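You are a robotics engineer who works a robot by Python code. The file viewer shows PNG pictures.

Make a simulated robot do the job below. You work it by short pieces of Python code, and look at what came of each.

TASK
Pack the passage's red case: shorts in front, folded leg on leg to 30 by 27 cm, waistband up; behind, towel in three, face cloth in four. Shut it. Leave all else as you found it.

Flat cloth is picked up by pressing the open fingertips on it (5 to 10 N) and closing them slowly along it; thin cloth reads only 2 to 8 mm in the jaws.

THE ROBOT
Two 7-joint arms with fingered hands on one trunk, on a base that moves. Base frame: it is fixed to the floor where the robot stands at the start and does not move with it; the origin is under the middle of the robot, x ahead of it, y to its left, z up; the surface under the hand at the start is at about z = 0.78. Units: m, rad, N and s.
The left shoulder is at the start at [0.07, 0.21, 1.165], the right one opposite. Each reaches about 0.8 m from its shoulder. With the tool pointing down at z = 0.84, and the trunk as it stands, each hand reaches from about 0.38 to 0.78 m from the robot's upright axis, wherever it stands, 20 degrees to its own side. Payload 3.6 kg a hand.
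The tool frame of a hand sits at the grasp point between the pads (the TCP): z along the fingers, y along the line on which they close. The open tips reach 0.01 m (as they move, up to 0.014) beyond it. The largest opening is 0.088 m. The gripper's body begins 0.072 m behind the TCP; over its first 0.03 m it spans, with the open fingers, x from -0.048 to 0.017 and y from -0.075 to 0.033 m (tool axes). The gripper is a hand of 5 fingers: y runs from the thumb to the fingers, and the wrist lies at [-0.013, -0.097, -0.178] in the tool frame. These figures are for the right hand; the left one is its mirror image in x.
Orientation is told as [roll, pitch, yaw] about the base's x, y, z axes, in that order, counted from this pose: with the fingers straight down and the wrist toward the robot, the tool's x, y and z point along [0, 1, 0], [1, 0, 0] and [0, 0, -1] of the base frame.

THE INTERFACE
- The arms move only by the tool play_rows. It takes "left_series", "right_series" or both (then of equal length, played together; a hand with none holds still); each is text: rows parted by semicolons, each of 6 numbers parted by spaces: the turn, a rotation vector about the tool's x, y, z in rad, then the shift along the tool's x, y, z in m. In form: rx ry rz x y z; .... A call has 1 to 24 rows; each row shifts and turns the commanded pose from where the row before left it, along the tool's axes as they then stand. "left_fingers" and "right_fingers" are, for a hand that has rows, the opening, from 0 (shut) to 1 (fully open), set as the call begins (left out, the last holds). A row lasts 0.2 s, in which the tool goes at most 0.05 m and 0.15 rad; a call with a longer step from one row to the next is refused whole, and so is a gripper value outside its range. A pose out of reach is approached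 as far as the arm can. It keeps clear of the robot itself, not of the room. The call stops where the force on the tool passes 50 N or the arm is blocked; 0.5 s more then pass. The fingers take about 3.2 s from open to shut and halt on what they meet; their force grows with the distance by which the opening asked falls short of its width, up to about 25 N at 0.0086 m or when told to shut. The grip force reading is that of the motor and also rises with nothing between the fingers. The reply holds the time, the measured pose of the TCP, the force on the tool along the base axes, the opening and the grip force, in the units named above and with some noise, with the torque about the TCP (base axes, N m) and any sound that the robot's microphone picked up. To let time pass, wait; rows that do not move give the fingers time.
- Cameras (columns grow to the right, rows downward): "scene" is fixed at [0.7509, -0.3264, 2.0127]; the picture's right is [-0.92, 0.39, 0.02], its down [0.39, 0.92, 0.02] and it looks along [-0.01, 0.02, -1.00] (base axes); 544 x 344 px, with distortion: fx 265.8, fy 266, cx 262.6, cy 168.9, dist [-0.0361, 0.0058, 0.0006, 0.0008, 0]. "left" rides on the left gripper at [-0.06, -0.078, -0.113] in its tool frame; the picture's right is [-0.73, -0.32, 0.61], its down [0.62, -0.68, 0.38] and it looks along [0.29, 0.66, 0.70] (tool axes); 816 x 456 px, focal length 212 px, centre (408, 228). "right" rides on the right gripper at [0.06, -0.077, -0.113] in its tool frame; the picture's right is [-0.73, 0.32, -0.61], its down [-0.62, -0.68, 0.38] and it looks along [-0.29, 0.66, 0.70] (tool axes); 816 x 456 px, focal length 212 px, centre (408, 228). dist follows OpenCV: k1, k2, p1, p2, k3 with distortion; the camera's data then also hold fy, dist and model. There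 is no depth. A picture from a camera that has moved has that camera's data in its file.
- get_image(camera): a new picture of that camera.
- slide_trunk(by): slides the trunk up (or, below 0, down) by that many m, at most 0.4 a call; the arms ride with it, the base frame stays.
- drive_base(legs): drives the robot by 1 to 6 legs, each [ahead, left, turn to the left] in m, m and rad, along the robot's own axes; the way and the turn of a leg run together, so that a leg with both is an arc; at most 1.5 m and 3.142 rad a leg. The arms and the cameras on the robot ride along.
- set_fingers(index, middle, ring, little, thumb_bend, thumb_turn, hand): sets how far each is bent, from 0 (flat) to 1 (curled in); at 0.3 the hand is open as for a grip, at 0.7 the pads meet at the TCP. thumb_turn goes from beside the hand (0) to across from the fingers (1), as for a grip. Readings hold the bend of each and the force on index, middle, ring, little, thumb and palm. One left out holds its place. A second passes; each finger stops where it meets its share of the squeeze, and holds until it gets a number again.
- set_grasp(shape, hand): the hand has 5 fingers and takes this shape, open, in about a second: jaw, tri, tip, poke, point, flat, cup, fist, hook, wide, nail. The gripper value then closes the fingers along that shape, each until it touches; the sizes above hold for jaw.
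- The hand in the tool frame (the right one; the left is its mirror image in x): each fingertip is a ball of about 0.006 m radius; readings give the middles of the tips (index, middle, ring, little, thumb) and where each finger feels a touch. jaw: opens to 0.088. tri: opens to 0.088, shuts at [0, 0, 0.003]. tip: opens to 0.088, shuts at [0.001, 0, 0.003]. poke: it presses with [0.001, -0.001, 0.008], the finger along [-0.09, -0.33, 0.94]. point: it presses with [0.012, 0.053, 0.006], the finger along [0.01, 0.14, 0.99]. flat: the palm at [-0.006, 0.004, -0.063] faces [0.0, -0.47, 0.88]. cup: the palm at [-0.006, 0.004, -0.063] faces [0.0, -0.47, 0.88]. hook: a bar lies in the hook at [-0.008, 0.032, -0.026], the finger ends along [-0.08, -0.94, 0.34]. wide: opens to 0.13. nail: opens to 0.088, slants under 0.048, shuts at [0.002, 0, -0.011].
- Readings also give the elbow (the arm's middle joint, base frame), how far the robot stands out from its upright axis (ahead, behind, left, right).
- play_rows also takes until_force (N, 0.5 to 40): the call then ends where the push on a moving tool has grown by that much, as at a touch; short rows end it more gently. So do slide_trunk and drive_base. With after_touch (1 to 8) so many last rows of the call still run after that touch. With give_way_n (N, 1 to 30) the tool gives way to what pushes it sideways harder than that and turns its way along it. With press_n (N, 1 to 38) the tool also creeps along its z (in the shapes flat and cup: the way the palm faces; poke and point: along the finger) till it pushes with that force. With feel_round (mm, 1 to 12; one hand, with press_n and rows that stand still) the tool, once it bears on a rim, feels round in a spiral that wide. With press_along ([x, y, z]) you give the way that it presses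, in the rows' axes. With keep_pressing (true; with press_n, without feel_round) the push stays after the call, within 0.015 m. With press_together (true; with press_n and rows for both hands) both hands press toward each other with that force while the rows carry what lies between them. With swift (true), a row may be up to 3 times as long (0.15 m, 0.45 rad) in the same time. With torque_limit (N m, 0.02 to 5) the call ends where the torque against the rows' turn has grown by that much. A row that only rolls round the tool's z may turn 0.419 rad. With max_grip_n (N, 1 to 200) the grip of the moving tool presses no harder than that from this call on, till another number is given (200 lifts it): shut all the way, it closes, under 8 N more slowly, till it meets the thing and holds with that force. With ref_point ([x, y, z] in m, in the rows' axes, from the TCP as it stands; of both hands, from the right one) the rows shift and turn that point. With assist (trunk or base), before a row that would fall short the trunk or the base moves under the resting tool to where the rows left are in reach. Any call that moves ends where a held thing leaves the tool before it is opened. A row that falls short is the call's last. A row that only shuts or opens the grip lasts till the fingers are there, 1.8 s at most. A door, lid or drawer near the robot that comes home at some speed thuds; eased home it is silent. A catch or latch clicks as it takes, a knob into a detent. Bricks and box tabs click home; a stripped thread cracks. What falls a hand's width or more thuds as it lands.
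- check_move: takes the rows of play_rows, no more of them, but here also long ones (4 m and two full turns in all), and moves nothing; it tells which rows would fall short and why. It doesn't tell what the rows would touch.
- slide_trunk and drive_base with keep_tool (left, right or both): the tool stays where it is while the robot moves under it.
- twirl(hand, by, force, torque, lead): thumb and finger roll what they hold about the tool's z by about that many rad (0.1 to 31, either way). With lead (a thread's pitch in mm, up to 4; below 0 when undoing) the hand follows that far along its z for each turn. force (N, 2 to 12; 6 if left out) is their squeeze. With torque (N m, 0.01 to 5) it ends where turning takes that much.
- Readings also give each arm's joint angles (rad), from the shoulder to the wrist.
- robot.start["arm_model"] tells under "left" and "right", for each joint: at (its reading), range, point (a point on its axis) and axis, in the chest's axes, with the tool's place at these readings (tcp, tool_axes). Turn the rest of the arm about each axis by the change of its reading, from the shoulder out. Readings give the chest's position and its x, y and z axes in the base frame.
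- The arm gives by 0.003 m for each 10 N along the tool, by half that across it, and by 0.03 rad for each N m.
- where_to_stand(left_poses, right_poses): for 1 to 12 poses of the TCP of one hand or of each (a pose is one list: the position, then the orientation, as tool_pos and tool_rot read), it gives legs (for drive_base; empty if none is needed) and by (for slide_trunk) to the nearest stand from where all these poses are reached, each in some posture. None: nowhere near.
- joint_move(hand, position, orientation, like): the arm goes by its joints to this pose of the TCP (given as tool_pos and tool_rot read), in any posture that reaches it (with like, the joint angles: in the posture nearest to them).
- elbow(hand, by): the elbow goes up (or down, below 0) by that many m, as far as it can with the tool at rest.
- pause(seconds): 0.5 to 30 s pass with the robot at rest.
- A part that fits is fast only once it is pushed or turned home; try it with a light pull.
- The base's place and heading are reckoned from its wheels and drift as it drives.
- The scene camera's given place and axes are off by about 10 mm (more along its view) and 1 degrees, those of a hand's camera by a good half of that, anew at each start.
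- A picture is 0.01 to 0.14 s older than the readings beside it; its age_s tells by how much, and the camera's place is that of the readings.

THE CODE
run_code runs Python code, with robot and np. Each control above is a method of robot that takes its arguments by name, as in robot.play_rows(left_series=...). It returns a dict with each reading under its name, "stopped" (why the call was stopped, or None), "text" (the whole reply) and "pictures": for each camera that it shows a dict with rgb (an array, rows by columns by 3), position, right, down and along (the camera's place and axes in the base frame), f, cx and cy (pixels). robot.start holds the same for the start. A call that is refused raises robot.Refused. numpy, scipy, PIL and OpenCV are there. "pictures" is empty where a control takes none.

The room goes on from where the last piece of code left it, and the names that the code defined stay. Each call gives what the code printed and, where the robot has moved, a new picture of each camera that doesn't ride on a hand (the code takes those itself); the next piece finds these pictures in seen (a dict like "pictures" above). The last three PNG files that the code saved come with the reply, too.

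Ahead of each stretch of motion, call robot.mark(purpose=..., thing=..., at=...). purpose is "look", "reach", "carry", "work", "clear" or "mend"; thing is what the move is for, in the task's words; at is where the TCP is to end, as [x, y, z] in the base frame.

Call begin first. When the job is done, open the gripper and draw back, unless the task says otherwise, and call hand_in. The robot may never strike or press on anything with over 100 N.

Request:
begin()

```text
The code runs in /workdir/runs/start0.
time_s: 0.0
left_tool_pos: [0.5381, 0.2401, 0.9806]
left_tool_rot: [0.0, 0.002, 0.002]
left_ft_force: [0.0, 0.0, 0.0]
left_torque: [0.0, 0.0, 0.0]
left_grip_width: 0.0878
left_grip_force: 0.0
left_shape: jaw
left_bend: [0.3, 0.3, 0.3, 0.3, 0.3, 0.97]
left_finger forces: [0.0, 0.0, 0.1, 0.0, 0.0, 0.0]
left_fingertips: [[-0.0048, 0.049, 0.0021], [0.0094, 0.051, 0.0036], [0.0225, 0.05, -0.0007], [0.0355, 0.048, -0.0164], [-0.0005, -0.0494, 0.0011]]
left_joint angles: [1.546, 1.082, -1.555, 2.005, 1.014, -1.199, 1.03]
left_elbow: [0.24, 0.467, 1.161]
right_tool_pos: [0.5172, -0.2835, 0.9202]
right_tool_rot: [0.003, 0.0, -0.005]
right_ft_force: [0.0, 0.0, 0.0]
right_torque: [0.0, 0.0, 0.0]
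right_grip_width: 0.0878
right_grip_force: 0.0
right_shape: jaw
right_bend: [0.3, 0.3, 0.3, 0.3, 0.3, 0.97]
right_finger forces: [0.1, 0.1, 0.0, 0.0, 0.0, 0.0]
right_fingertips: [[0.0049, 0.0485, 0.0018], [-0.0085, 0.0503, 0.0028], [-0.0227, 0.0501, -0.0002], [-0.0361, 0.0484, -0.0159], [0.0003, -0.0497, 0.0004]]
right_joint angles: [0.579, 1.012, -0.565, 2.035, 0.768, -1.349, 0.714]
right_elbow: [0.187, -0.462, 1.031]
trunk travel left (down, up): [-0.7, 0.24]
robot x, y, heading: [0.0004, -0.0024, 0.002]
stands out: [0.6, 0.27, 0.53, 0.54]
chest position: [0.0029, -0.0001, 1.1644]
chest axes: [[1.0, 0.0, -0.0025], [0.0, 1.0, 0.0001], [0.0025, -0.0001, 1.0]]
at 0 s; pictures: scene
```

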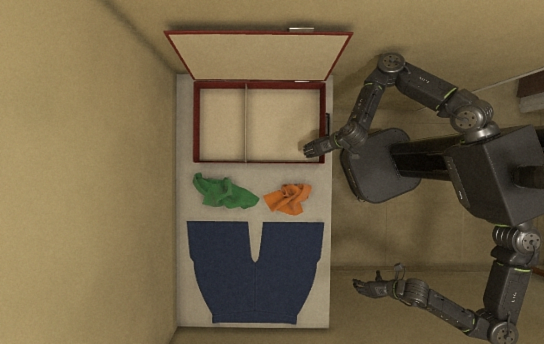

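```python
import numpy as np, cv2
from PIL import Image
print(robot.start.keys())
print({k:(v if k!='rgb' else v.shape) for k,v in robot.start['pictures']['scene'].items()})
print(robot.start['arm_model'])
def save(rgb,name,scale=1,crop=None):
    im=Image.fromarray(rgb)
    if crop: im=im.crop(crop)
    if scale!=1: im=im.resize((int(im.width*scale),int(im.height*scale)),Image.BICUBIC)
    im.save(name)
s=robot.get_image(camera='scene')['pictures']['scene']
save(s['rgb'],'s.png',4,(140,10,400,344))
l=robot.get_image(camera='left')['pictures']['left']; save(l['rgb'],'l.png',1.5)
r=robot.get_image(camera='right')['pictures']['right']; save(r['rgb'],'r.png',1.5)
for p in (l,r): print({k:(v if k!='rgb' else v.shape) for k,v in p.items()})
```

```text
dict_keys(['stopped', 'text', 'time_s', 'left_tool_pos', 'left_tool_rot', 'left_ft_force', 'left_torque', 'left_grip_width', 'left_grip_force', 'left_shape', 'left_bend', 'left_finger forces', 'left_fingertips', 'left_joint angles', 'left_elbow', 'right_tool_pos', 'right_tool_rot', 'right_ft_force', 'right_torque', 'right_grip_width', 'right_grip_force', 'right_shape', 'right_bend', 'right_finger forces', 'right_fingertips', 'right_joint angles', 'right_elbow', 'trunk travel left (down, up)', 'robot x, y, heading', 'stands out', 'chest position', 'chest axes', 'pictures', 'arm_model'])
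{'position': array([ 0.7509, -0.3264,  2.0127]), 'right': array([-0.9222,  0.3864,  0.0171]), 'down': array([0.3867, 0.922 , 0.0183]), 'along': array([-0.0087,  0.0235, -0.9997]), 'f': 265.8, 'cx': 262.6, 'cy': 168.9, 'fy': 266.0, 'dist': array([-0.0361,  0.0058,  0.0006,  0.0008,  0.    ]), 'model': 'radial', 'age_s': 0.075, 'rgb': (344, 544, 3)}
{'left': {'at': [1.54549, 1.08193, -1.55579, 2.00591, 1.01351, -1.19817, 1.03009], 'range': [[-1.15192, 2.96706], [-0.40143, 2.56563], [-2.56563, 2.56563], [0.03491, 2.51327], [-2.86234, 2.86234], [-1.41372, 1.41372], [-3.00197, 3.00197]], 'point': [[0.0671, 0.1424, 0.0003], [0.0671, 0.2104, 0.0003], [0.1103, 0.2916, -0.0007], [0.2368, 0.4675, -0.0031], [0.3162, 0.4107, -0.0035], [0.4356, 0.2527, -0.0035], [0.4688, 0.2527, -0.0473]], 'axis': [[0.0, -1.0, 0.0001], [0.0228, 0.0001, 0.9997], [-0.4696, -0.8828, 0.0108], [-0.0096, -0.0071, -0.9999], [-0.6027, 0.798, 0.0001], [-0.6822, -0.5152, -0.5188], [-0.6049, -0.0008, 0.7963]], 'slides': [False, False, False, False, False, False, False], 'tcp': [0.5331, 0.2402, -0.181], 'tool_axes': [[-0.0009, 1.0, 0.0003], [1.0, 0.0009, 0.0039], [0.0039, 0.0003, -1.0]]}, 'right': {'at': [0.57858, 1.01299, -0.56601, 2.03558, 0.76725, -1.34844, 0.71349], 'range': [[-1.15192, 2.96706], [-0.40143, 2.56563], [-2.56563, 2.56563], [0.03491, 2.51327], [-2.86234, 2.86234], [-1.41372, 1.41372], [-3.00197, 3.00197]], 'point': [[0.0671, -0.1423, 0.0003], [0.0671, -0.2102, 0.0003], [0.0938, -0.2883, -0.0404], [0.184, -0.4622, -0.1329], [0.2715, -0.4215, -0.118], [0.4148, -0.296, -0.064], [0.4481, -0.296, -0.1078]], 'axis': [[0.0, -1.0, 0.0001], [-0.8359, 0.0, -0.5489], [0.2905, -0.8485, -0.4423], [0.0552, -0.4466, 0.893], [0.7237, 0.634, 0.2724], [0.5172, -0.7597, 0.3942], [0.6052, -0.001, -0.7961]], 'slides':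 [False, False, False, False, False, False, False], 'tcp': [0.5125, -0.2834, -0.2414], 'tool_axes': [[0.005, 1.0, 0.0025], [1.0, -0.005, 0.0043], [0.0043, 0.0025, -1.0]]}}
{'position': array([0.4613, 0.1805, 1.0946]), 'right': array([-0.3216, -0.727 , -0.6067]), 'down': array([-0.6822,  0.6223, -0.384 ]), 'along': array([ 0.6566,  0.2905, -0.6961]), 'f': 211.8, 'cx': 408.0, 'cy': 228.0, 'age_s': 0.085, 'rgb': (456, 816, 3)}
{'position': array([ 0.4403, -0.2232,  1.034 ]), 'right': array([ 0.3194, -0.7282,  0.6064]), 'down': array([-0.6839, -0.6201, -0.3845]), 'along': array([ 0.656 , -0.2918, -0.696 ]), 'f': 211.8, 'cx': 408.0, 'cy': 228.0, 'age_s': 0.087, 'rgb': (456, 816, 3)}
at 0 s; pictures: s.png, l.png, r.png
```

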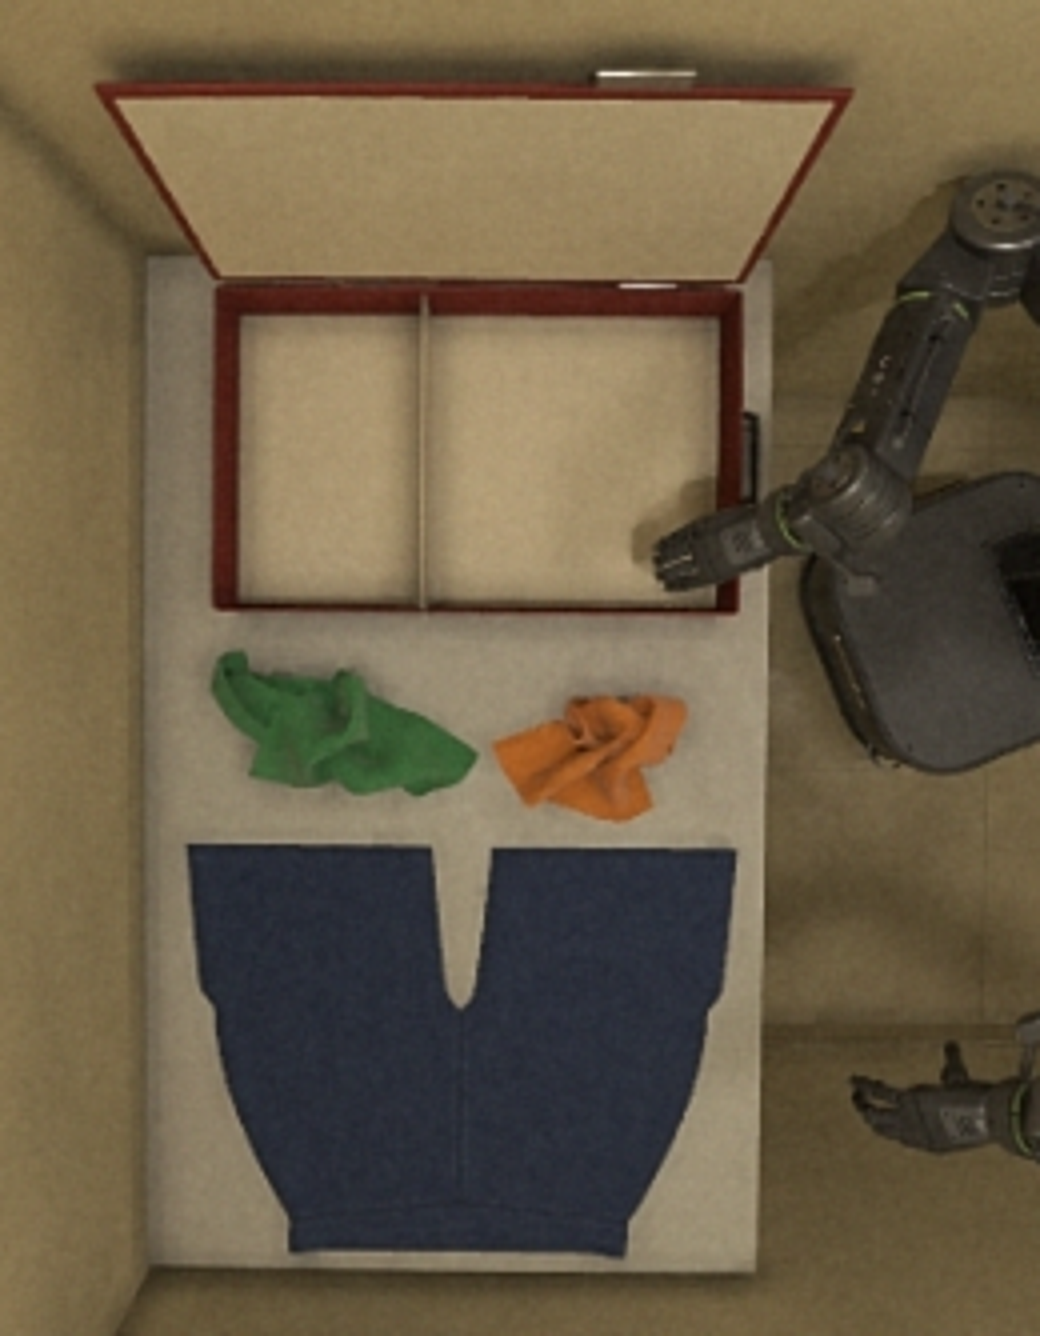

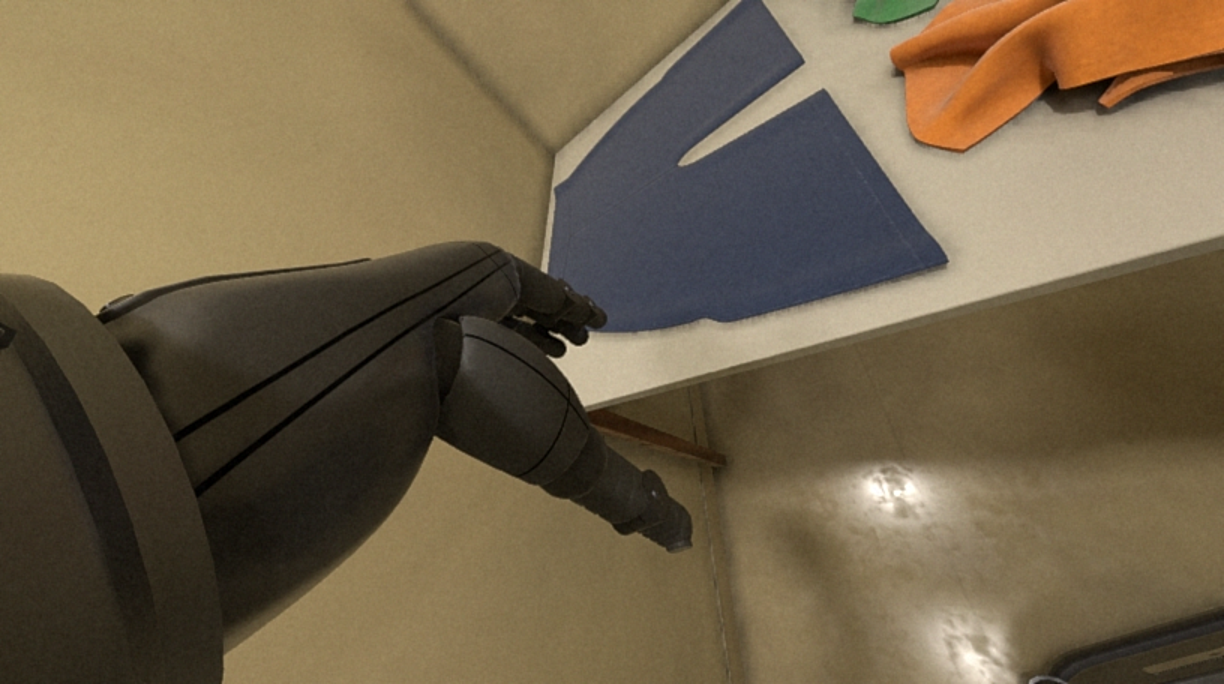

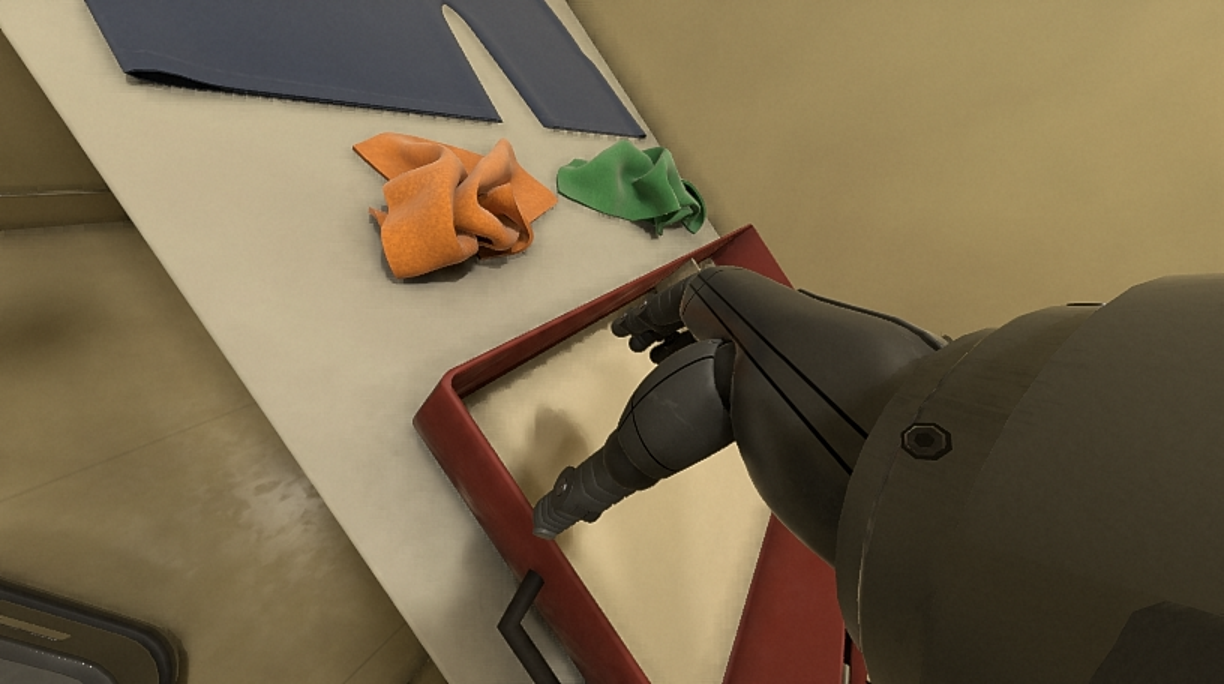

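```python
from scipy.spatial.transform import Rotation as Rot
def ray(p,u,v):
    fx=p['f']; fy=p.get('fy',fx)
    if 'dist' in p:
        K=np.array([[fx,0,p['cx']],[0,fy,p['cy']],[0,0,1.]])
        x,y=cv2.undistortPoints(np.array([[[u,v]]],float),K,np.array(p['dist']))[0,0]
    else:
        x=(u-p['cx'])/fx; y=(v-p['cy'])/fy
    d=np.array(p['right'])*x+np.array(p['down'])*y+np.array(p['along'])
    return np.array(p['position']),d/np.linalg.norm(d)
def onz(p,u,v,z):
    o,d=ray(p,u,v); return o+d*(z-o[2])/d[2]
def proj(p,X):
    X=np.atleast_2d(X)-np.array(p['position'])
    c=np.stack([X@np.array(p['right']),X@np.array(p['down']),X@np.array(p['along'])],1)
    fx=p['f']; fy=p.get('fy',fx)
    K=np.array([[fx,0,p['cx']],[0,fy,p['cy']],[0,0,1.]])
    return cv2.projectPoints(c,np.zeros(3),np.zeros(3),K,np.array(p.get('dist',np.zeros(5)),float))[0][:,0]
def tri(*obs):
    A=np.zeros((3,3));b=np.zeros(3);R=[]
    for p,u,v in obs:
        o,d=ray(p,u,v);M=np.eye(3)-np.outer(d,d);A+=M;b+=M@o;R.append((o,M))
    X=np.linalg.solve(A,b)
    return X,[round(float(np.linalg.norm(M@(X-o))),4) for o,M in R]
np.set_printoptions(precision=4,suppress=True,linewidth=150)
s0,l0,r0=s,l,r
S=lambda x,y:(140+(x+.5)/4-.5,10+(y+.5)/4-.5)
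H=lambda x,y:((x+.5)/1.5-.5,(y+.5)/1.5-.5)
print('hem near outer',tri((s,*S(736,850)),(l,*H(947,262)),(r,*H(126,72))))
print('hem near inner',tri((s,*S(493,848)),(l,*H(823,89)),(r,*H(501,121))))
print('hem far inner',tri((s,*S(432,847)),(l,*H(804,62)),(r,*H(543,126))))
print('crotch',tri((s,*S(461,1010)),(l,*H(679,165)),(r,*H(445,5))))
print('LR only',tri((l,*H(947,262)),(r,*H(126,72))),tri((l,*H(823,89)),(r,*H(501,121))),tri((l,*H(804,62)),(r,*H(543,126))))
print('case corner',tri((s,*S(738,612)),(r,*H(447,373))),tri((s,*S(214,606)),(r,*H(751,226))))
for n,(x,y) in dict(tFR=(147,257),tNR=(772,261),tNL=(755,1272),tFL=(148,1266)).items(): print(n,onz(s,*S(x,y),0.78))
acc=np.mean([robot.get_image(camera='scene')['pictures']['scene']['rgb'].astype(float) for i in range(8)],0).astype(np.uint8)
save(acc,'s.png',2.5)
```

```text
hem near outer (array([0.5777, 0.0312, 0.7971]), [0.0069, 0.0025, 0.0056])
hem near inner (array([ 0.8308, -0.0747,  0.7943]), [0.0025, 0.0043, 0.0048])
hem far inner (array([ 0.8951, -0.1018,  0.7949]), [0.002, 0.0049, 0.0059])
crotch (array([0.9384, 0.0822, 0.7911]), [0.0052, 0.0059, 0.0056])
LR only (array([0.5797, 0.027 , 0.7938]), [0.0006, 0.0006]) (array([ 0.8266, -0.0751,  0.7962]), [0.004, 0.004]) (array([ 0.8896, -0.1011,  0.7976]), [0.0049, 0.0049])
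case corner (array([ 0.493 , -0.2223,  0.9027]), [0.0025, 0.0025]) (array([ 1.0041, -0.4378,  0.8768]), [0.0076, 0.0076])
tFR [ 0.9384 -0.8571  0.78  ]
tNR [ 0.2699 -0.5754  0.78  ]
tNL [0.7435 0.5221 0.78  ]
tFL [1.4038 0.231  0.78  ]
at 0 s; pictures: s.png
```

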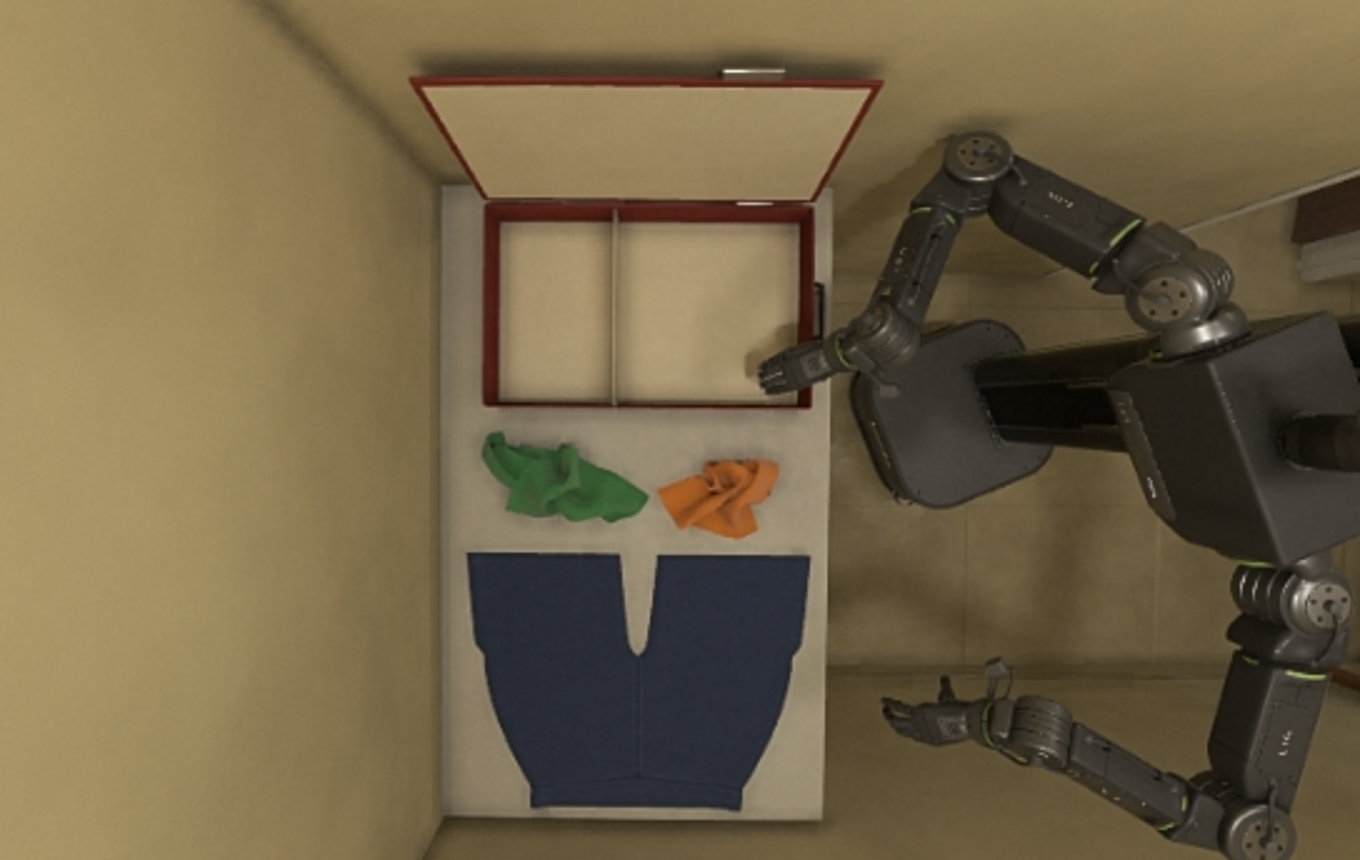

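```python
TH=np.radians(-23.0)
RT=Rot.from_euler('z',TH).as_matrix()   # table->base
def toT(X): return np.asarray(X)@RT
def toB(X): return np.asarray(X)@RT.T
S2=lambda x,y:((x+.5)/2.5-.5,(y+.5)/2.5-.5)
for n,(x,y,z) in dict(lw1=(840,665,0),lw2=(1180,668,0),lw1b=(840,678,0.08),rw1=(850,272,0),rw2=(1050,275,0),bw1=(442,180,0.78),bw2=(442,818,0.78),door1=(1180,232,0.),door2=(1360,168,0),mat=(1300,280,0),base1=(850,400,0.25),base2=(940,505,0.25),base3=(985,320,0.25)).items(): print(n,toT(onz(s,*S2(x,y),z)))
def grab(cam,n=6):
    ps=[robot.get_image(camera=cam)['pictures'][cam] for i in range(n)]
    p=dict(ps[-1]); p['rgb']=np.mean([q['rgb'].astype(float) for q in ps],0).round().astype(np.uint8); return p
def ortho(p,z,a0,a1,b0,b1,res=0.001,grid=0.05,name=None):
    # picture: up = +a, left = +b
    A=np.arange(a1,a0,-res);B=np.arange(b1,b0,-res)
    aa,bb=np.meshgrid(A,B,indexing='ij')
    X=toB(np.stack([aa.ravel(),bb.ravel(),np.full(aa.size,z)],1))
    Y=X-np.array(p['position']);c=np.stack([Y@np.array(p['right']),Y@np.array(p['down']),Y@np.array(p['along'])],1)
    x=c[:,0]/c[:,2];y=c[:,1]/c[:,2]
    if 'dist' in p:
        k1,k2,p1,p2,k3=p['dist'];r2=x*x+y*y;f=1+k1*r2+k2*r2*r2
        x,y=x*f+2*p1*x*y+p2*(r2+2*x*x),y*f+p1*(r2+2*y*y)+2*p2*x*y
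    u=x*p['f']+p['cx'];v=y*p.get('fy',p['f'])+p['cy'];u[c[:,2]<=0.01]=-10
    im=cv2.remap(p['rgb'],u.reshape(aa.shape).astype(np.float32),v.reshape(aa.shape).astype(np.float32),cv2.INTER_CUBIC)
    if grid:
        ov=im.copy()
        for a in np.arange(np.ceil(a0/grid)*grid,a1,grid):
            yy=int(round((a1-a)/res));cv2.line(ov,(0,yy),(im.shape[1],yy),(255,255,255),1)
        for b in np.arange(np.ceil(b0/grid)*grid,b1,grid):
            xx=int(round((b1-b)/res));cv2.line(ov,(xx,0),(xx,im.shape[0]),(255,255,255),1)
        im=cv2.addWeighted(im,0.78,ov,0.22,0)
        for a in np.arange(np.ceil(a0/grid)*grid,a1,grid):
            cv2.putText(im,'%.2f'%a,(0,int((a1-a)/res)+4),0,0.4,(255,255,0),1,cv2.LINE_AA)
        for b in np.arange(np.ceil(b0/grid)*grid,b1,grid):
            cv2.putText(im,'%.2f'%b,(int((b1-b)/res)-15,12),0,0.4,(255,255,0),1,cv2.LINE_AA)
    if name: Image.fromarray(im).save(name)
    return im
s=grab('scene',10); s0=s
l0=grab('left');r0=grab('right')
ortho(s,0.785,0.4,1.25,-0.55,0.85,name='o.png');
ortho(l0,0.785,0.4,1.25,-0.2,0.85,name='l.png');
ortho(r0,0.785,0.4,1.25,-0.5,0.6,name='r.png');
```

```text
lw1 [0.2172 0.773  0.    ]
lw2 [-0.8739  0.7969  0.    ]
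lw1b [0.2405 0.7811 0.08  ]
rw1 [ 0.1992 -0.4328  0.    ]
rw2 [-0.4265 -0.433   0.    ]
bw1 [ 1.1982 -0.4324  0.78  ]
bw2 [1.2026 0.765  0.78  ]
door1 [-0.846  -0.5749  0.    ]
door2 [-1.4472 -0.793   0.    ]
mat [-1.2464 -0.4327  0.    ]
base1 [ 0.2737 -0.0386  0.25  ]
base2 [0.0254 0.2425 0.25  ]
base3 [-0.0924 -0.2561  0.25  ]
at 0 s; pictures: o.png, l.png, r.png
```

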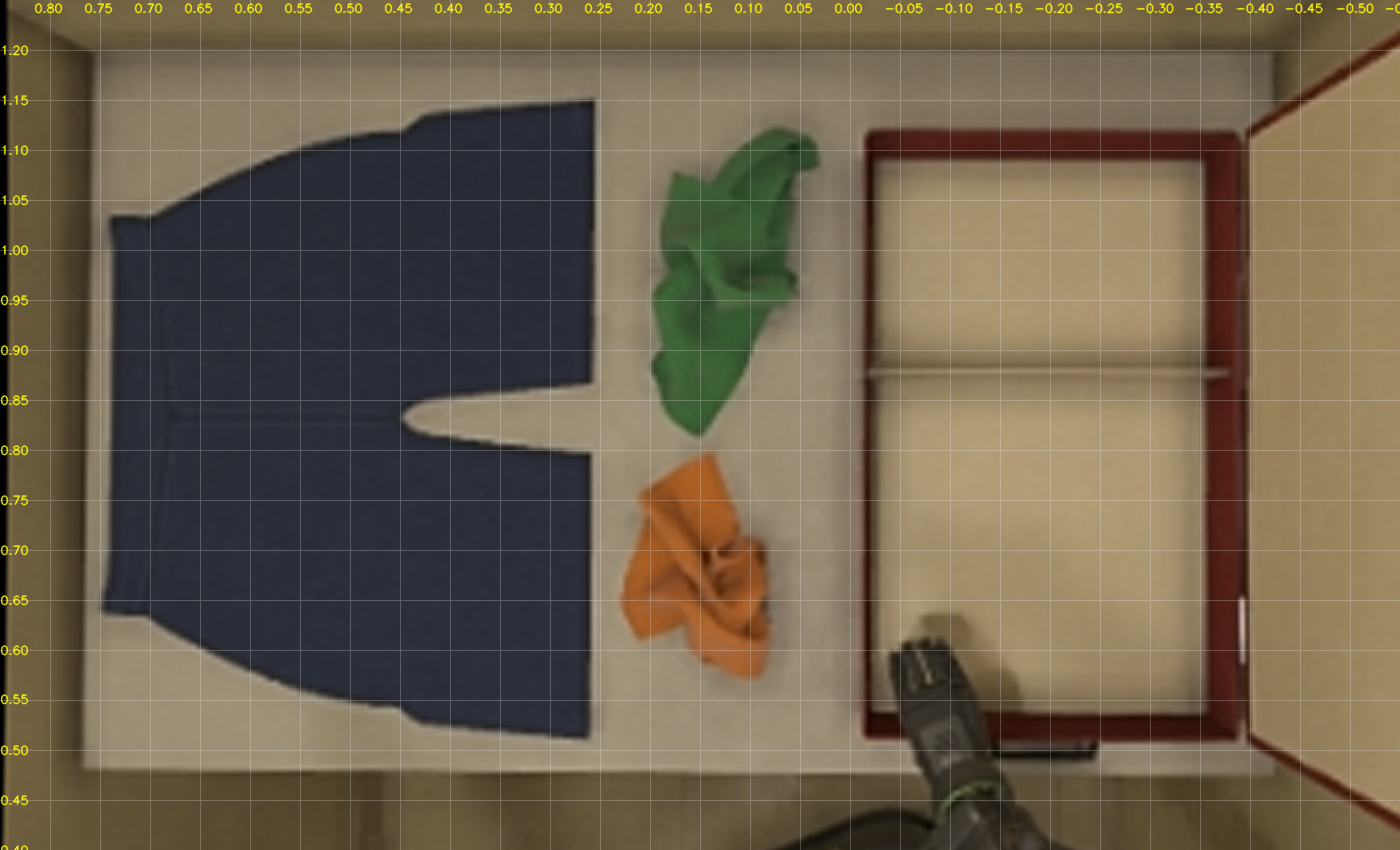

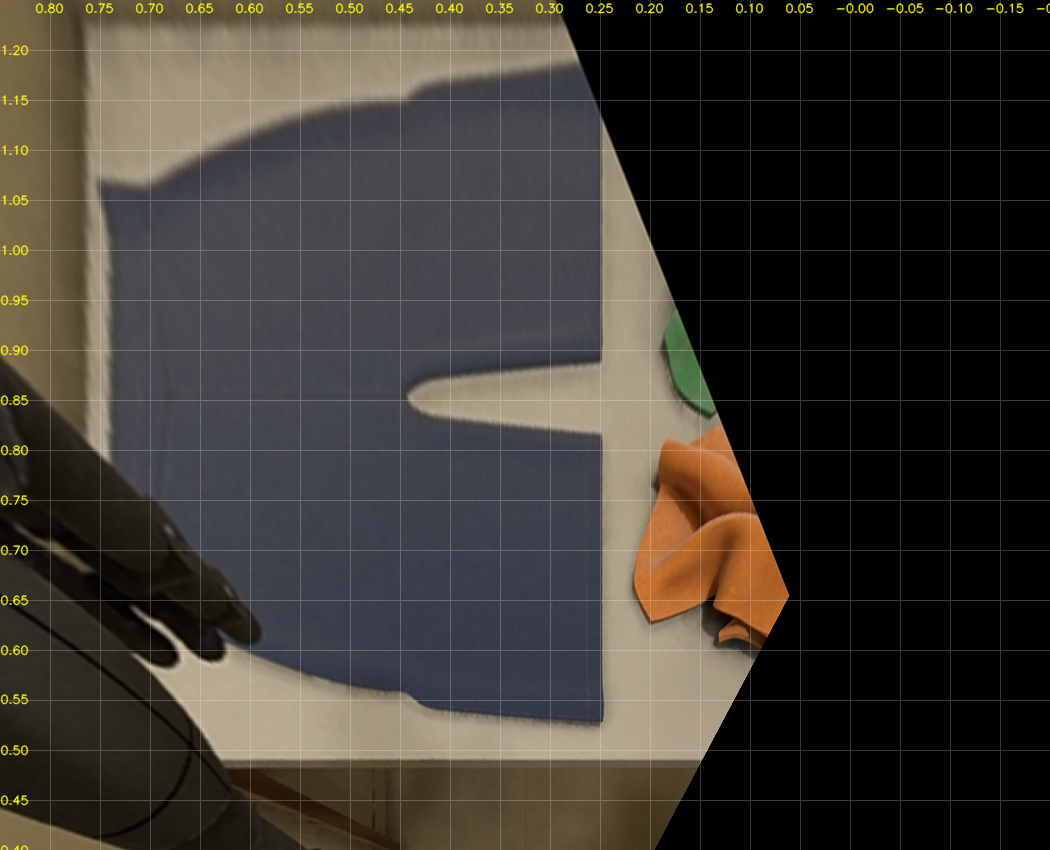

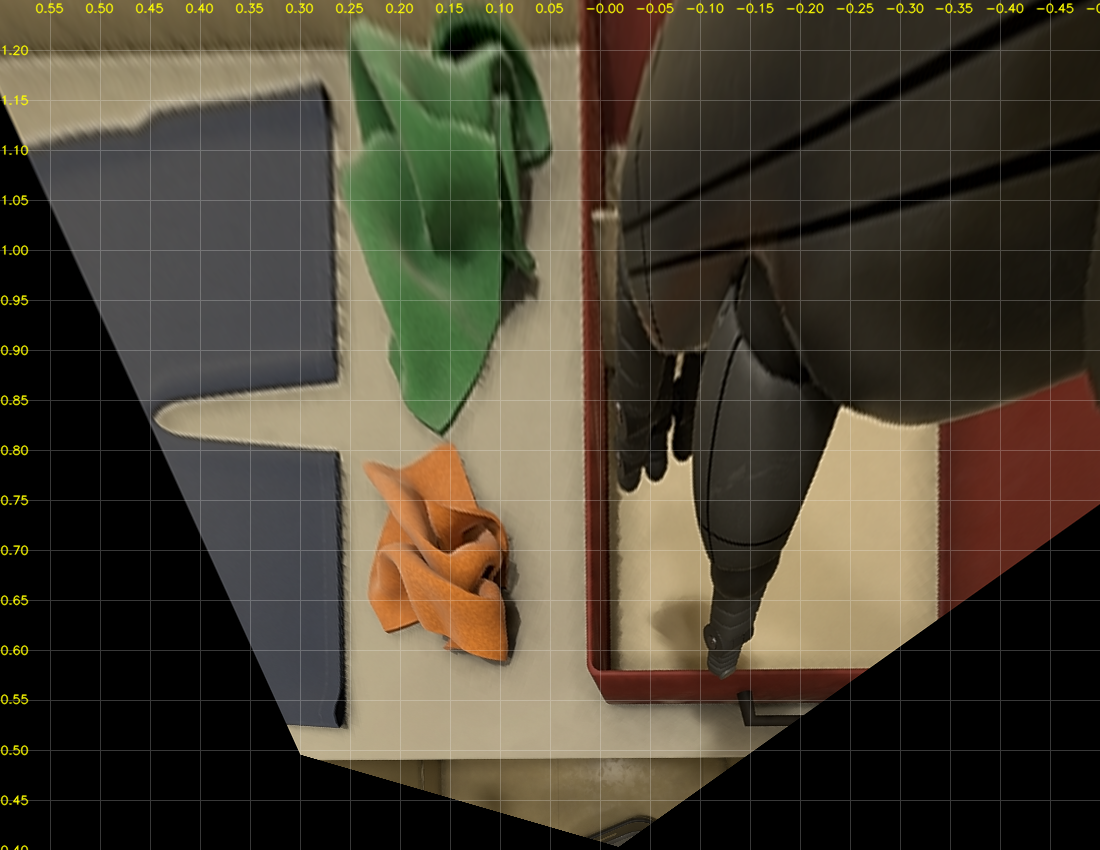

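```python
import time
AM=robot.start['arm_model']
def fk(hand,q):
    m=AM[hand];T=np.eye(4);pts=[];axs=[]
    for i in range(7):
        p=np.array(m['point'][i]);a=np.array(m['axis'][i]);a=a/np.linalg.norm(a)
        pts.append(T[:3,:3]@p+T[:3,3]);axs.append(T[:3,:3]@a)
        R=Rot.from_rotvec(a*(q[i]-m['at'][i])).as_matrix();D=np.eye(4);D[:3,:3]=R;D[:3,3]=p-R@p;T=T@D
    return T[:3,:3]@np.array(m['tcp'])+T[:3,3],T[:3,:3]@np.array(m['tool_axes']).T,np.array(pts),np.array(axs)
for h in ('left','right'):
    p,R,pts,axs=fk(h,AM[h]['at']);print(np.linalg.norm(pts[3]-pts[1]),np.linalg.norm(pts[5]-pts[3]),R.T@(pts[5]-p),R.T@axs[6])
for n,(x,y,z) in dict(col1=(975,368,0.3),col2=(1000,442,0.3),col1b=(975,368,0.2),col3=(1110,385,0.9),col3b=(1110,385,1.0),col4=(1125,450,0.9),ch1=(1112,378,1.0),ch2=(1165,515,1.0),ch1b=(1112,378,0.9),ch3=(1205,360,1.25),ch4=(1282,560,1.25)).items(): print(n,onz(s,*S2(x,y),z))
for n,(x,y,z) in dict(rimFL=(214,606,0.88),rimFR=(216,285,0.88),rimNR=(742,290,0.88),rimNL=(738,612,0.88),flFR=(240,315,0.79),flNR=(719,318,0.79),flNL=(716,603,0.79),flFL=(238,600,0.79),div1=(424,295,0.87),div2=(423,606,0.87),lid1=(97,86,1.22),lid2=(853,90,1.22),h1=(597,74,1.24),h2=(696,74,1.24)).items(): print(n,toT(onz(s,*S(x,y),z)))
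save(s['rgb'],'s.png',5,(320,30,544,260))
print(robot.where_to_stand.__doc__)
```

```text
0.3080747636532405 0.2926783900461392 [ 0.0126 -0.0968 -0.1779] [-0.     -0.6018 -0.7987]
0.30807766877850784 0.29264020571343236 [-0.0126 -0.0969 -0.1779] [0.     0.6018 0.7987]
col1 [-0.0859 -0.0976  0.3   ]
col2 [-0.0744  0.1074  0.3   ]
col1b [-0.1348 -0.0843  0.2   ]
col3 [-0.0016 -0.0599  0.9   ]
col3b [ 0.0661 -0.0838  1.    ]
col4 [0.0156 0.0541 0.9   ]
ch1 [ 0.0589 -0.0927  1.    ]
ch2 [0.0591 0.1408 1.    ]
ch1b [-0.0094 -0.0696  0.9   ]
ch3 [ 0.1151 -0.1262  1.25  ]
ch4 [0.1137 0.1345 1.25  ]
rimFL [ 1.0951 -0.0182  0.88  ]
rimFR [ 1.0942 -0.359   0.88  ]
rimNR [ 0.5335 -0.3588  0.88  ]
rimNL [ 0.5358 -0.0144  0.88  ]
flFR [ 1.0884 -0.3526  0.79  ]
flNR [ 0.5375 -0.354   0.79  ]
flNL [ 0.539  -0.0253  0.79  ]
flFL [ 1.0895 -0.0261  0.79  ]
div1 [ 0.8737 -0.3526  0.87  ]
div2 [ 0.8732 -0.0193  0.87  ]
lid1 [ 1.1017 -0.4021  1.22  ]
lid2 [ 0.5353 -0.4057  1.22  ]
h1 [ 0.7309 -0.4036  1.24  ]
h2 [ 0.6584 -0.4049  1.24  ]
None
at 0 s; pictures: s.png
```

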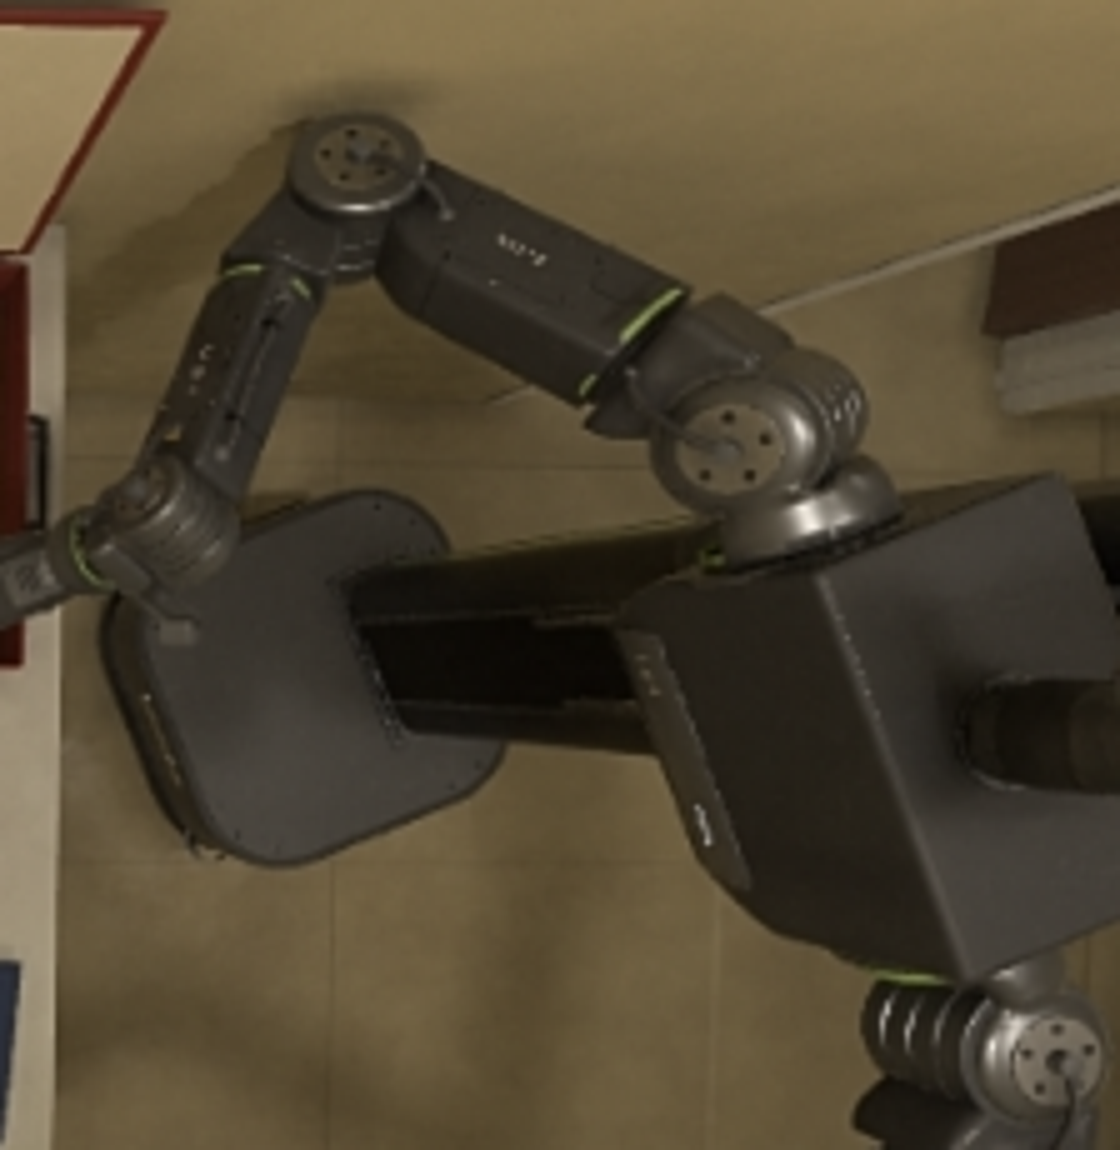

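```python
from scipy.optimize import least_squares
R0=np.array([[0,1,0],[1,0,0],[0,0,-1.]]).T
def Rrpy(rpy): return Rot.from_euler('xyz',rpy).as_matrix()@R0
def rpy_of(R): return Rot.from_matrix(R@R0.T).as_euler('xyz')
def RTool(yaw=0,pitch=0,roll=0):
    # table-frame tool orientation, degrees. pitch>0: fingers point forward (along hand's yaw); roll about closing line
    return Rot.from_euler('z',yaw,degrees=True).as_matrix()@Rot.from_euler('y',-pitch,degrees=True).as_matrix()@Rot.from_euler('x',roll,degrees=True).as_matrix()@R0
LIM={h:np.array(AM[h]['range']) for h in AM}
_P={h:np.array(AM[h]['point']) for h in AM}
_A={h:np.array(AM[h]['axis'])/np.linalg.norm(AM[h]['axis'],axis=1)[:,None] for h in AM}
def rodr(a,t):
    K=np.array([[0,-a[2],a[1]],[a[2],0,-a[0]],[-a[1],a[0],0]]);return np.eye(3)+np.sin(t)*K+(1-np.cos(t))*K@K
def fk(h,q):
    m=AM[h];R=np.eye(3);t=np.zeros(3);pts=[];axs=[]
    for i in range(7):
        p=_P[h][i];a=_A[h][i];pts.append(R@p+t);axs.append(R@a)
        D=rodr(a,q[i]-m['at'][i]);t=t+R@(p-D@p);R=R@D
    return R@np.array(m['tcp'])+t,R@np.array(m['tool_axes']).T,np.array(pts),np.array(axs)
def swivel_of(h,pts):
    Sh,E,W=pts[1],pts[3],pts[5];n=(W-Sh)/np.linalg.norm(W-Sh)
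    d=np.array([0,0,-1.]);d=d-n*(n@d);d/=np.linalg.norm(d);o=np.cross(n,d)*(1 if h=='left' else -1)
    e=E-Sh;return np.degrees(np.arctan2(e@o,e@d))
def ik(h,p,R,sw,q0=None):
    # chest frame
    q=np.array([0.5,0.4,-0.3,1.5,0.3,-0.8,0.3]) if q0 is None else np.array(q0,float)
    def res(q):
        pp,RR,pts,_=fk(h,q)
        return np.r_[(pp-p)*10,Rot.from_matrix(RR@R.T).as_rotvec()*2,np.radians(swivel_of(h,pts)-sw)*0.1]
    r=least_squares(res,np.clip(q,LIM[h][:,0]+.03,LIM[h][:,1]-.03),bounds=(LIM[h][:,0]+.02,LIM[h][:,1]-.02),max_nfev=60)
    pp,RR,pts,_=fk(h,r.x)
    return r.x,np.linalg.norm(pp-p)+0.1*np.linalg.norm(r.fun[3:6]),pts
def standR(st): return Rot.from_euler('z',st[2],degrees=True).as_matrix(),np.array([st[0],st[1],st[3]])
def tryik(h,st,p,R,sw=25,q0=None,pr=True):
    Rc,c=standR(st)
    q,e,pts=ik(h,Rc.T@(np.array(p)-c),Rc.T@R,sw,q0)
    P=pts@Rc.T+c
    if pr: print(h[0],np.round(p,3),'err %.3f'%e,'sw %.0f'%swivel_of(h,pts),'elb',P[3].round(2),'wr',P[5].round(2),'q',q.round(2))
    return q,e,P
for h in AM: print(swivel_of(h,fk(h,AM[h]['at'])[2]))
for st in [(0.42,0.33,5,1.165),(0.42,0.25,15,1.165),(0.45,0.3,10,1.2)]:
    print(st)
    tryik('left',st,(1.03,0.67,0.80),RTool(10));tryik('right',st,(1.12,0.31,0.80),RTool(5))
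    tryik('left',st,(0.835,0.67,0.98),RTool(10,30));tryik('right',st,(0.835,0.31,1.06),RTool(5,30))
    st=(st[0]-0.3,)+st[1:]
    tryik('left',st,(0.64,0.67,0.81),RTool(10,20));tryik('right',st,(0.55,0.31,0.81),RTool(5,20))
print(robot.check_move(left_series='0 0 0 0 0.1 0.1')['text'])
```

```text
89.66692487826694
65.14131244325056
(0.42, 0.33, 5, 1.165)
l [1.03 0.67 0.8 ] err 0.000 sw 25 elb [0.64 0.66 0.94] wr [0.93 0.67 0.98] q [ 0.58  0.34 -0.22  1.28  0.29 -1.17  0.2 ]
r [1.12 0.31 0.8 ] err 0.000 sw 25 elb [0.76 0.17 1.  ] wr [1.02 0.29 0.98] q [ 0.9  -0.01 -0.54  0.77  0.14 -1.01  0.45]
l [0.835 0.67  0.98 ] err 0.013 sw 25 elb [0.46 0.67 0.88] wr [0.67 0.66 1.08] q [-0.1   0.4   0.29  2.49  0.36 -1.27  0.21]
r [0.835 0.31  1.06 ] err 0.027 sw 144 elb [0.71 0.11 1.39] wr [0.68 0.3  1.17] q [ 2.46  0.19 -2.24  2.49  0.88 -1.39  2.44]
l [0.64 0.67 0.81] err 0.000 sw 25 elb [0.2  0.66 0.88] wr [0.49 0.66 0.94] q [ 0.05  0.36 -0.02  1.86  0.15 -0.91  0.26]
r [0.55 0.31 0.81] err 0.000 sw 25 elb [0.26 0.04 0.88] wr [0.4  0.28 0.94] q [ 0.1   0.39 -0.87  2.16 -0.48 -1.32  0.97]
(0.42, 0.25, 15, 1.165)
l [1.03 0.67 0.8 ] err 0.000 sw 25 elb [0.65 0.6  0.99] wr [0.93 0.67 0.98] q [ 0.85  0.25 -0.33  0.83  0.43 -0.98 -0.02]
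r [1.12 0.31 0.8 ] err 0.000 sw 25 elb [0.78 0.13 0.98] wr [1.02 0.29 0.98] q [ 0.86  0.04 -0.52  0.87  0.06 -1.09  0.6 ]
l [0.835 0.67  0.98 ] err 0.000 sw 25 elb [0.44 0.62 0.9 ] wr [0.66 0.65 1.09] q [ 0.08  0.45  0.22  2.27  0.52 -1.19  0.07]
r [0.835 0.31  1.06 ] err 0.035 sw -17 elb [0.52 0.2  0.89] wr [0.66 0.28 1.13] q [-0.03 -0.38 -0.74  2.49 -0.99 -1.39  0.17]
l [0.64 0.67 0.81] err 0.000 sw 25 elb [0.2 0.6 0.9] wr [0.49 0.66 0.94] q [ 0.27  0.37 -0.1   1.59  0.37 -0.83  0.03]
r [0.55 0.31 0.81] err 0.000 sw 13 elb [0.28 0.03 0.86] wr [0.4  0.28 0.94] q [ 0.03  0.21 -0.81  2.09 -0.65 -1.39  0.97]
(0.45, 0.3, 10, 1.2)
l [1.03 0.67 0.8 ] err 0.000 sw 25 elb [0.64 0.64 0.97] wr [0.93 0.67 0.98] q [ 0.56  0.31 -0.25  1.21  0.32 -1.06  0.13]
r [1.12 0.31 0.8 ] err 0.000 sw 25 elb [0.77 0.14 0.99] wr [1.02 0.29 0.98] q [ 0.73  0.07 -0.54  0.99  0.07 -1.06  0.57]
l [0.835 0.67  0.98 ] err 0.000 sw 25 elb [0.43 0.62 0.92] wr [0.66 0.65 1.09] q [-0.22  0.34  0.31  2.46  0.41 -1.12  0.09]
r [0.835 0.31  1.06 ] err 0.039 sw -22 elb [0.51 0.23 0.92] wr [0.67 0.32 1.15] q [-0.15 -0.38 -0.81  2.49 -1.06 -1.39  0.16]
l [0.64 0.67 0.81] err 0.000 sw 25 elb [0.2  0.63 0.91] wr [0.49 0.66 0.94] q [ 0.03  0.34 -0.04  1.77  0.23 -0.79  0.15]
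r [0.55 0.31 0.81] err 0.000 sw 25 elb [0.31 0.01 0.91] wr [0.4  0.28 0.94] q [ 0.07  0.43 -1.01  2.11 -0.62 -1.37  1.19]
every row is in reach
left fingertips at the last pose, as now bent (base frame): [[0.686, 0.235, 0.879], [0.687, 0.249, 0.878], [0.687, 0.263, 0.881], [0.685, 0.276, 0.897], [0.587, 0.24, 0.88]]
at 0 s; pictures: scene
```

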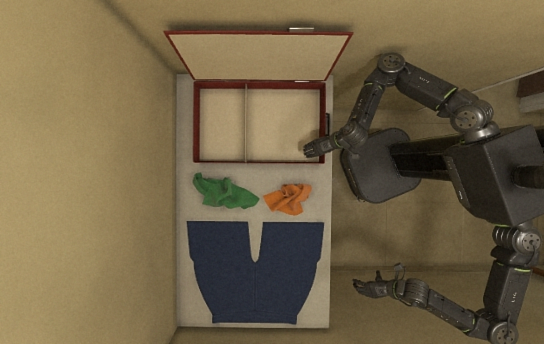

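```python
for z in (1.165,1.22):
    st=(0.44,0.28,12,z);print(st)
    ql=qr=None
    for (da,pl,pr_,pt) in [(0,(0.97,0.66,0.92),(1.06,0.31,0.92),10),(0,(1.03,0.665,0.79),(1.12,0.31,0.79),0),(0,(0.94,0.665,0.90),(1.0,0.31,0.95),20),(0.27,(0.67,0.665,0.90),(0.73,0.31,0.95),20),(0.27,(0.64,0.665,0.82),(0.55,0.31,0.82),25)]:
        s_=(st[0]-da,)+st[1:]
        ql,_,_=tryik('left',s_,pl,RTool(8,pt),22,ql);qr,_,_=tryik('right',s_,pr_,RTool(5,pt),45,qr)
```

```text
(0.44, 0.28, 12, 1.165)
l [0.97 0.66 0.92] err 0.000 sw 22 elb [0.59 0.64 0.93] wr [0.84 0.65 1.08] q [ 0.48  0.38 -0.1   1.78  0.38 -1.39  0.11]
r [1.06 0.31 0.92] err 0.001 sw 68 elb [0.82 0.02 1.05] wr [0.94 0.29 1.08] q [ 1.09  0.51 -1.21  1.68  0.41 -1.39  1.19]
l [1.03  0.665 0.79 ] err 0.000 sw 22 elb [0.64 0.62 0.95] wr [0.93 0.66 0.97] q [ 0.65  0.28 -0.23  1.13  0.35 -1.09  0.02]
r [1.12 0.31 0.79] err 0.000 sw 45 elb [0.8  0.1  0.99] wr [1.02 0.29 0.97] q [ 0.88  0.19 -0.85  1.    0.29 -1.09  0.77]
l [0.94  0.665 0.9  ] err 0.000 sw 22 elb [0.53 0.63 0.89] wr [0.79 0.66 1.03] q [ 0.24  0.37  0.01  1.95  0.36 -1.17  0.07]
r [1.   0.31 0.95] err 0.003 sw 103 elb [0.85 0.   1.17] wr [0.85 0.28 1.08] q [ 1.64  0.57 -1.92  2.02  0.47 -1.39  1.83]
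l [0.67  0.665 0.9  ] err 0.000 sw 22 elb [0.26 0.63 0.89] wr [0.52 0.66 1.03] q [ 0.24  0.37  0.01  1.95  0.36 -1.17  0.07]
r [0.73 0.31 0.95] err 0.003 sw 103 elb [0.58 0.   1.17] wr [0.58 0.28 1.08] q [ 1.64  0.57 -1.92  2.02  0.47 -1.39  1.83]
l [0.64  0.665 0.82 ] err 0.000 sw 22 elb [0.2  0.6  0.87] wr [0.48 0.65 0.94] q [-0.01  0.31  0.06  1.9   0.36 -0.81 -0.03]
r [0.55 0.31 0.82] err 0.001 sw 11 elb [0.29 0.02 0.87] wr [0.39 0.28 0.94] q [-0.06  0.32 -0.95  2.22 -0.82 -1.39  1.06]
(0.44, 0.28, 12, 1.22)
l [0.97 0.66 0.92] err 0.000 sw 22 elb [0.57 0.63 0.96] wr [0.84 0.65 1.08] q [ 0.39  0.35 -0.1   1.71  0.35 -1.24  0.08]
r [1.06 0.31 0.92] err 0.000 sw 45 elb [0.78 0.05 1.02] wr [0.94 0.29 1.08] q [ 0.74  0.35 -0.84  1.61  0.12 -1.36  0.93]
l [1.03  0.665 0.79 ] err 0.000 sw 22 elb [0.65 0.61 1.  ] wr [0.93 0.66 0.97] q [ 0.65  0.25 -0.24  0.95  0.36 -0.91 -0.03]
r [1.12 0.31 0.79] err 0.000 sw 45 elb [0.79 0.12 1.03] wr [1.02 0.29 0.97] q [ 0.86  0.13 -0.88  0.79  0.25 -0.91  0.78]
l [0.94  0.665 0.9  ] err 0.000 sw 22 elb [0.51 0.62 0.94] wr [0.79 0.66 1.03] q [ 0.16  0.34 -0.    1.85  0.34 -1.    0.04]
r [1.   0.31 0.95] err 0.002 sw 19 elb [0.68 0.09 0.94] wr [0.85 0.28 1.08] q [ 0.36  0.14 -0.55  1.95 -0.3  -1.39  0.67]
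l [0.67  0.665 0.9  ] err 0.000 sw 22 elb [0.24 0.62 0.94] wr [0.52 0.66 1.03] q [ 0.16  0.34 -0.    1.85  0.34 -1.    0.04]
r [0.73 0.31 0.95] err 0.002 sw 19 elb [0.41 0.09 0.94] wr [0.58 0.28 1.08] q [ 0.36  0.14 -0.55  1.95 -0.3  -1.39  0.67]
l [0.64  0.665 0.82 ] err 0.000 sw 22 elb [0.19 0.59 0.93] wr [0.48 0.65 0.94] q [-0.04  0.29  0.04  1.75  0.38 -0.64 -0.1 ]
r [0.55 0.31 0.82] err 0.001 sw 22 elb [ 0.33 -0.    0.93] wr [0.39 0.28 0.94] q [ 0.06  0.42 -1.12  2.06 -0.81 -1.39  1.33]
at 0 s; pictures: none, as the robot has not moved
```

```python
st1=(0.44,0.28,12,1.235)
Rc,c=standR(st1)
ready={}
for h,p,R,sw in [('left',(0.95,0.63,0.93),RTool(8,12),15),('right',(1.04,0.31,0.93),RTool(12,12),35)]:
    q,e,P=tryik(h,st1,p,R,sw)
    pc,Rcc,_,_=fk(h,q);ready[h]=(q,pc,Rcc)
    R00,c00=standR((0,0,23,1.235))
    for t in np.linspace(0,1,6):
        qq=np.array(AM[h]['at'])*(1-t)+q*t
        pp,_,pts,_=fk(h,qq);print('   tcp',(R00@pp+c00).round(2),'elb',(R00@pts[3]+c00).round(2))
```

```text
l [0.95 0.63 0.93] err 0.000 sw 15 elb [0.56 0.59 0.96] wr [0.82 0.62 1.08] q [ 0.28  0.24 -0.04  1.85  0.24 -1.26  0.05]
   tcp [0.4  0.43 1.05] elb [0.04 0.52 1.23]
   tcp [0.45 0.38 1.06] elb [0.08 0.51 1.19]
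   tcp [0.48 0.34 1.07] elb [0.1  0.48 1.13]
   tcp [0.5  0.34 1.06] elb [0.11 0.44 1.06]
   tcp [0.49 0.38 1.02] elb [0.09 0.39 1.  ]
   tcp [0.43 0.44 0.93] elb [0.05 0.33 0.96]
r [1.04 0.31 0.93] err 0.000 sw 35 elb [0.74 0.05 1.  ] wr [0.91 0.27 1.08] q [ 0.57  0.31 -0.68  1.72  0.05 -1.3   0.72]
   tcp [ 0.58 -0.06  0.99] elb [ 0.35 -0.35  1.1 ]
   tcp [ 0.59 -0.03  0.98] elb [ 0.36 -0.32  1.07]
   tcp [0.6  0.01 0.96] elb [ 0.36 -0.29  1.05]
   tcp [0.6  0.05 0.94] elb [ 0.36 -0.25  1.03]
   tcp [0.59 0.1  0.93] elb [ 0.35 -0.21  1.01]
   tcp [0.58 0.14 0.93] elb [ 0.34 -0.17  1.  ]
at 0 s; pictures: none, as the robot has not moved
```

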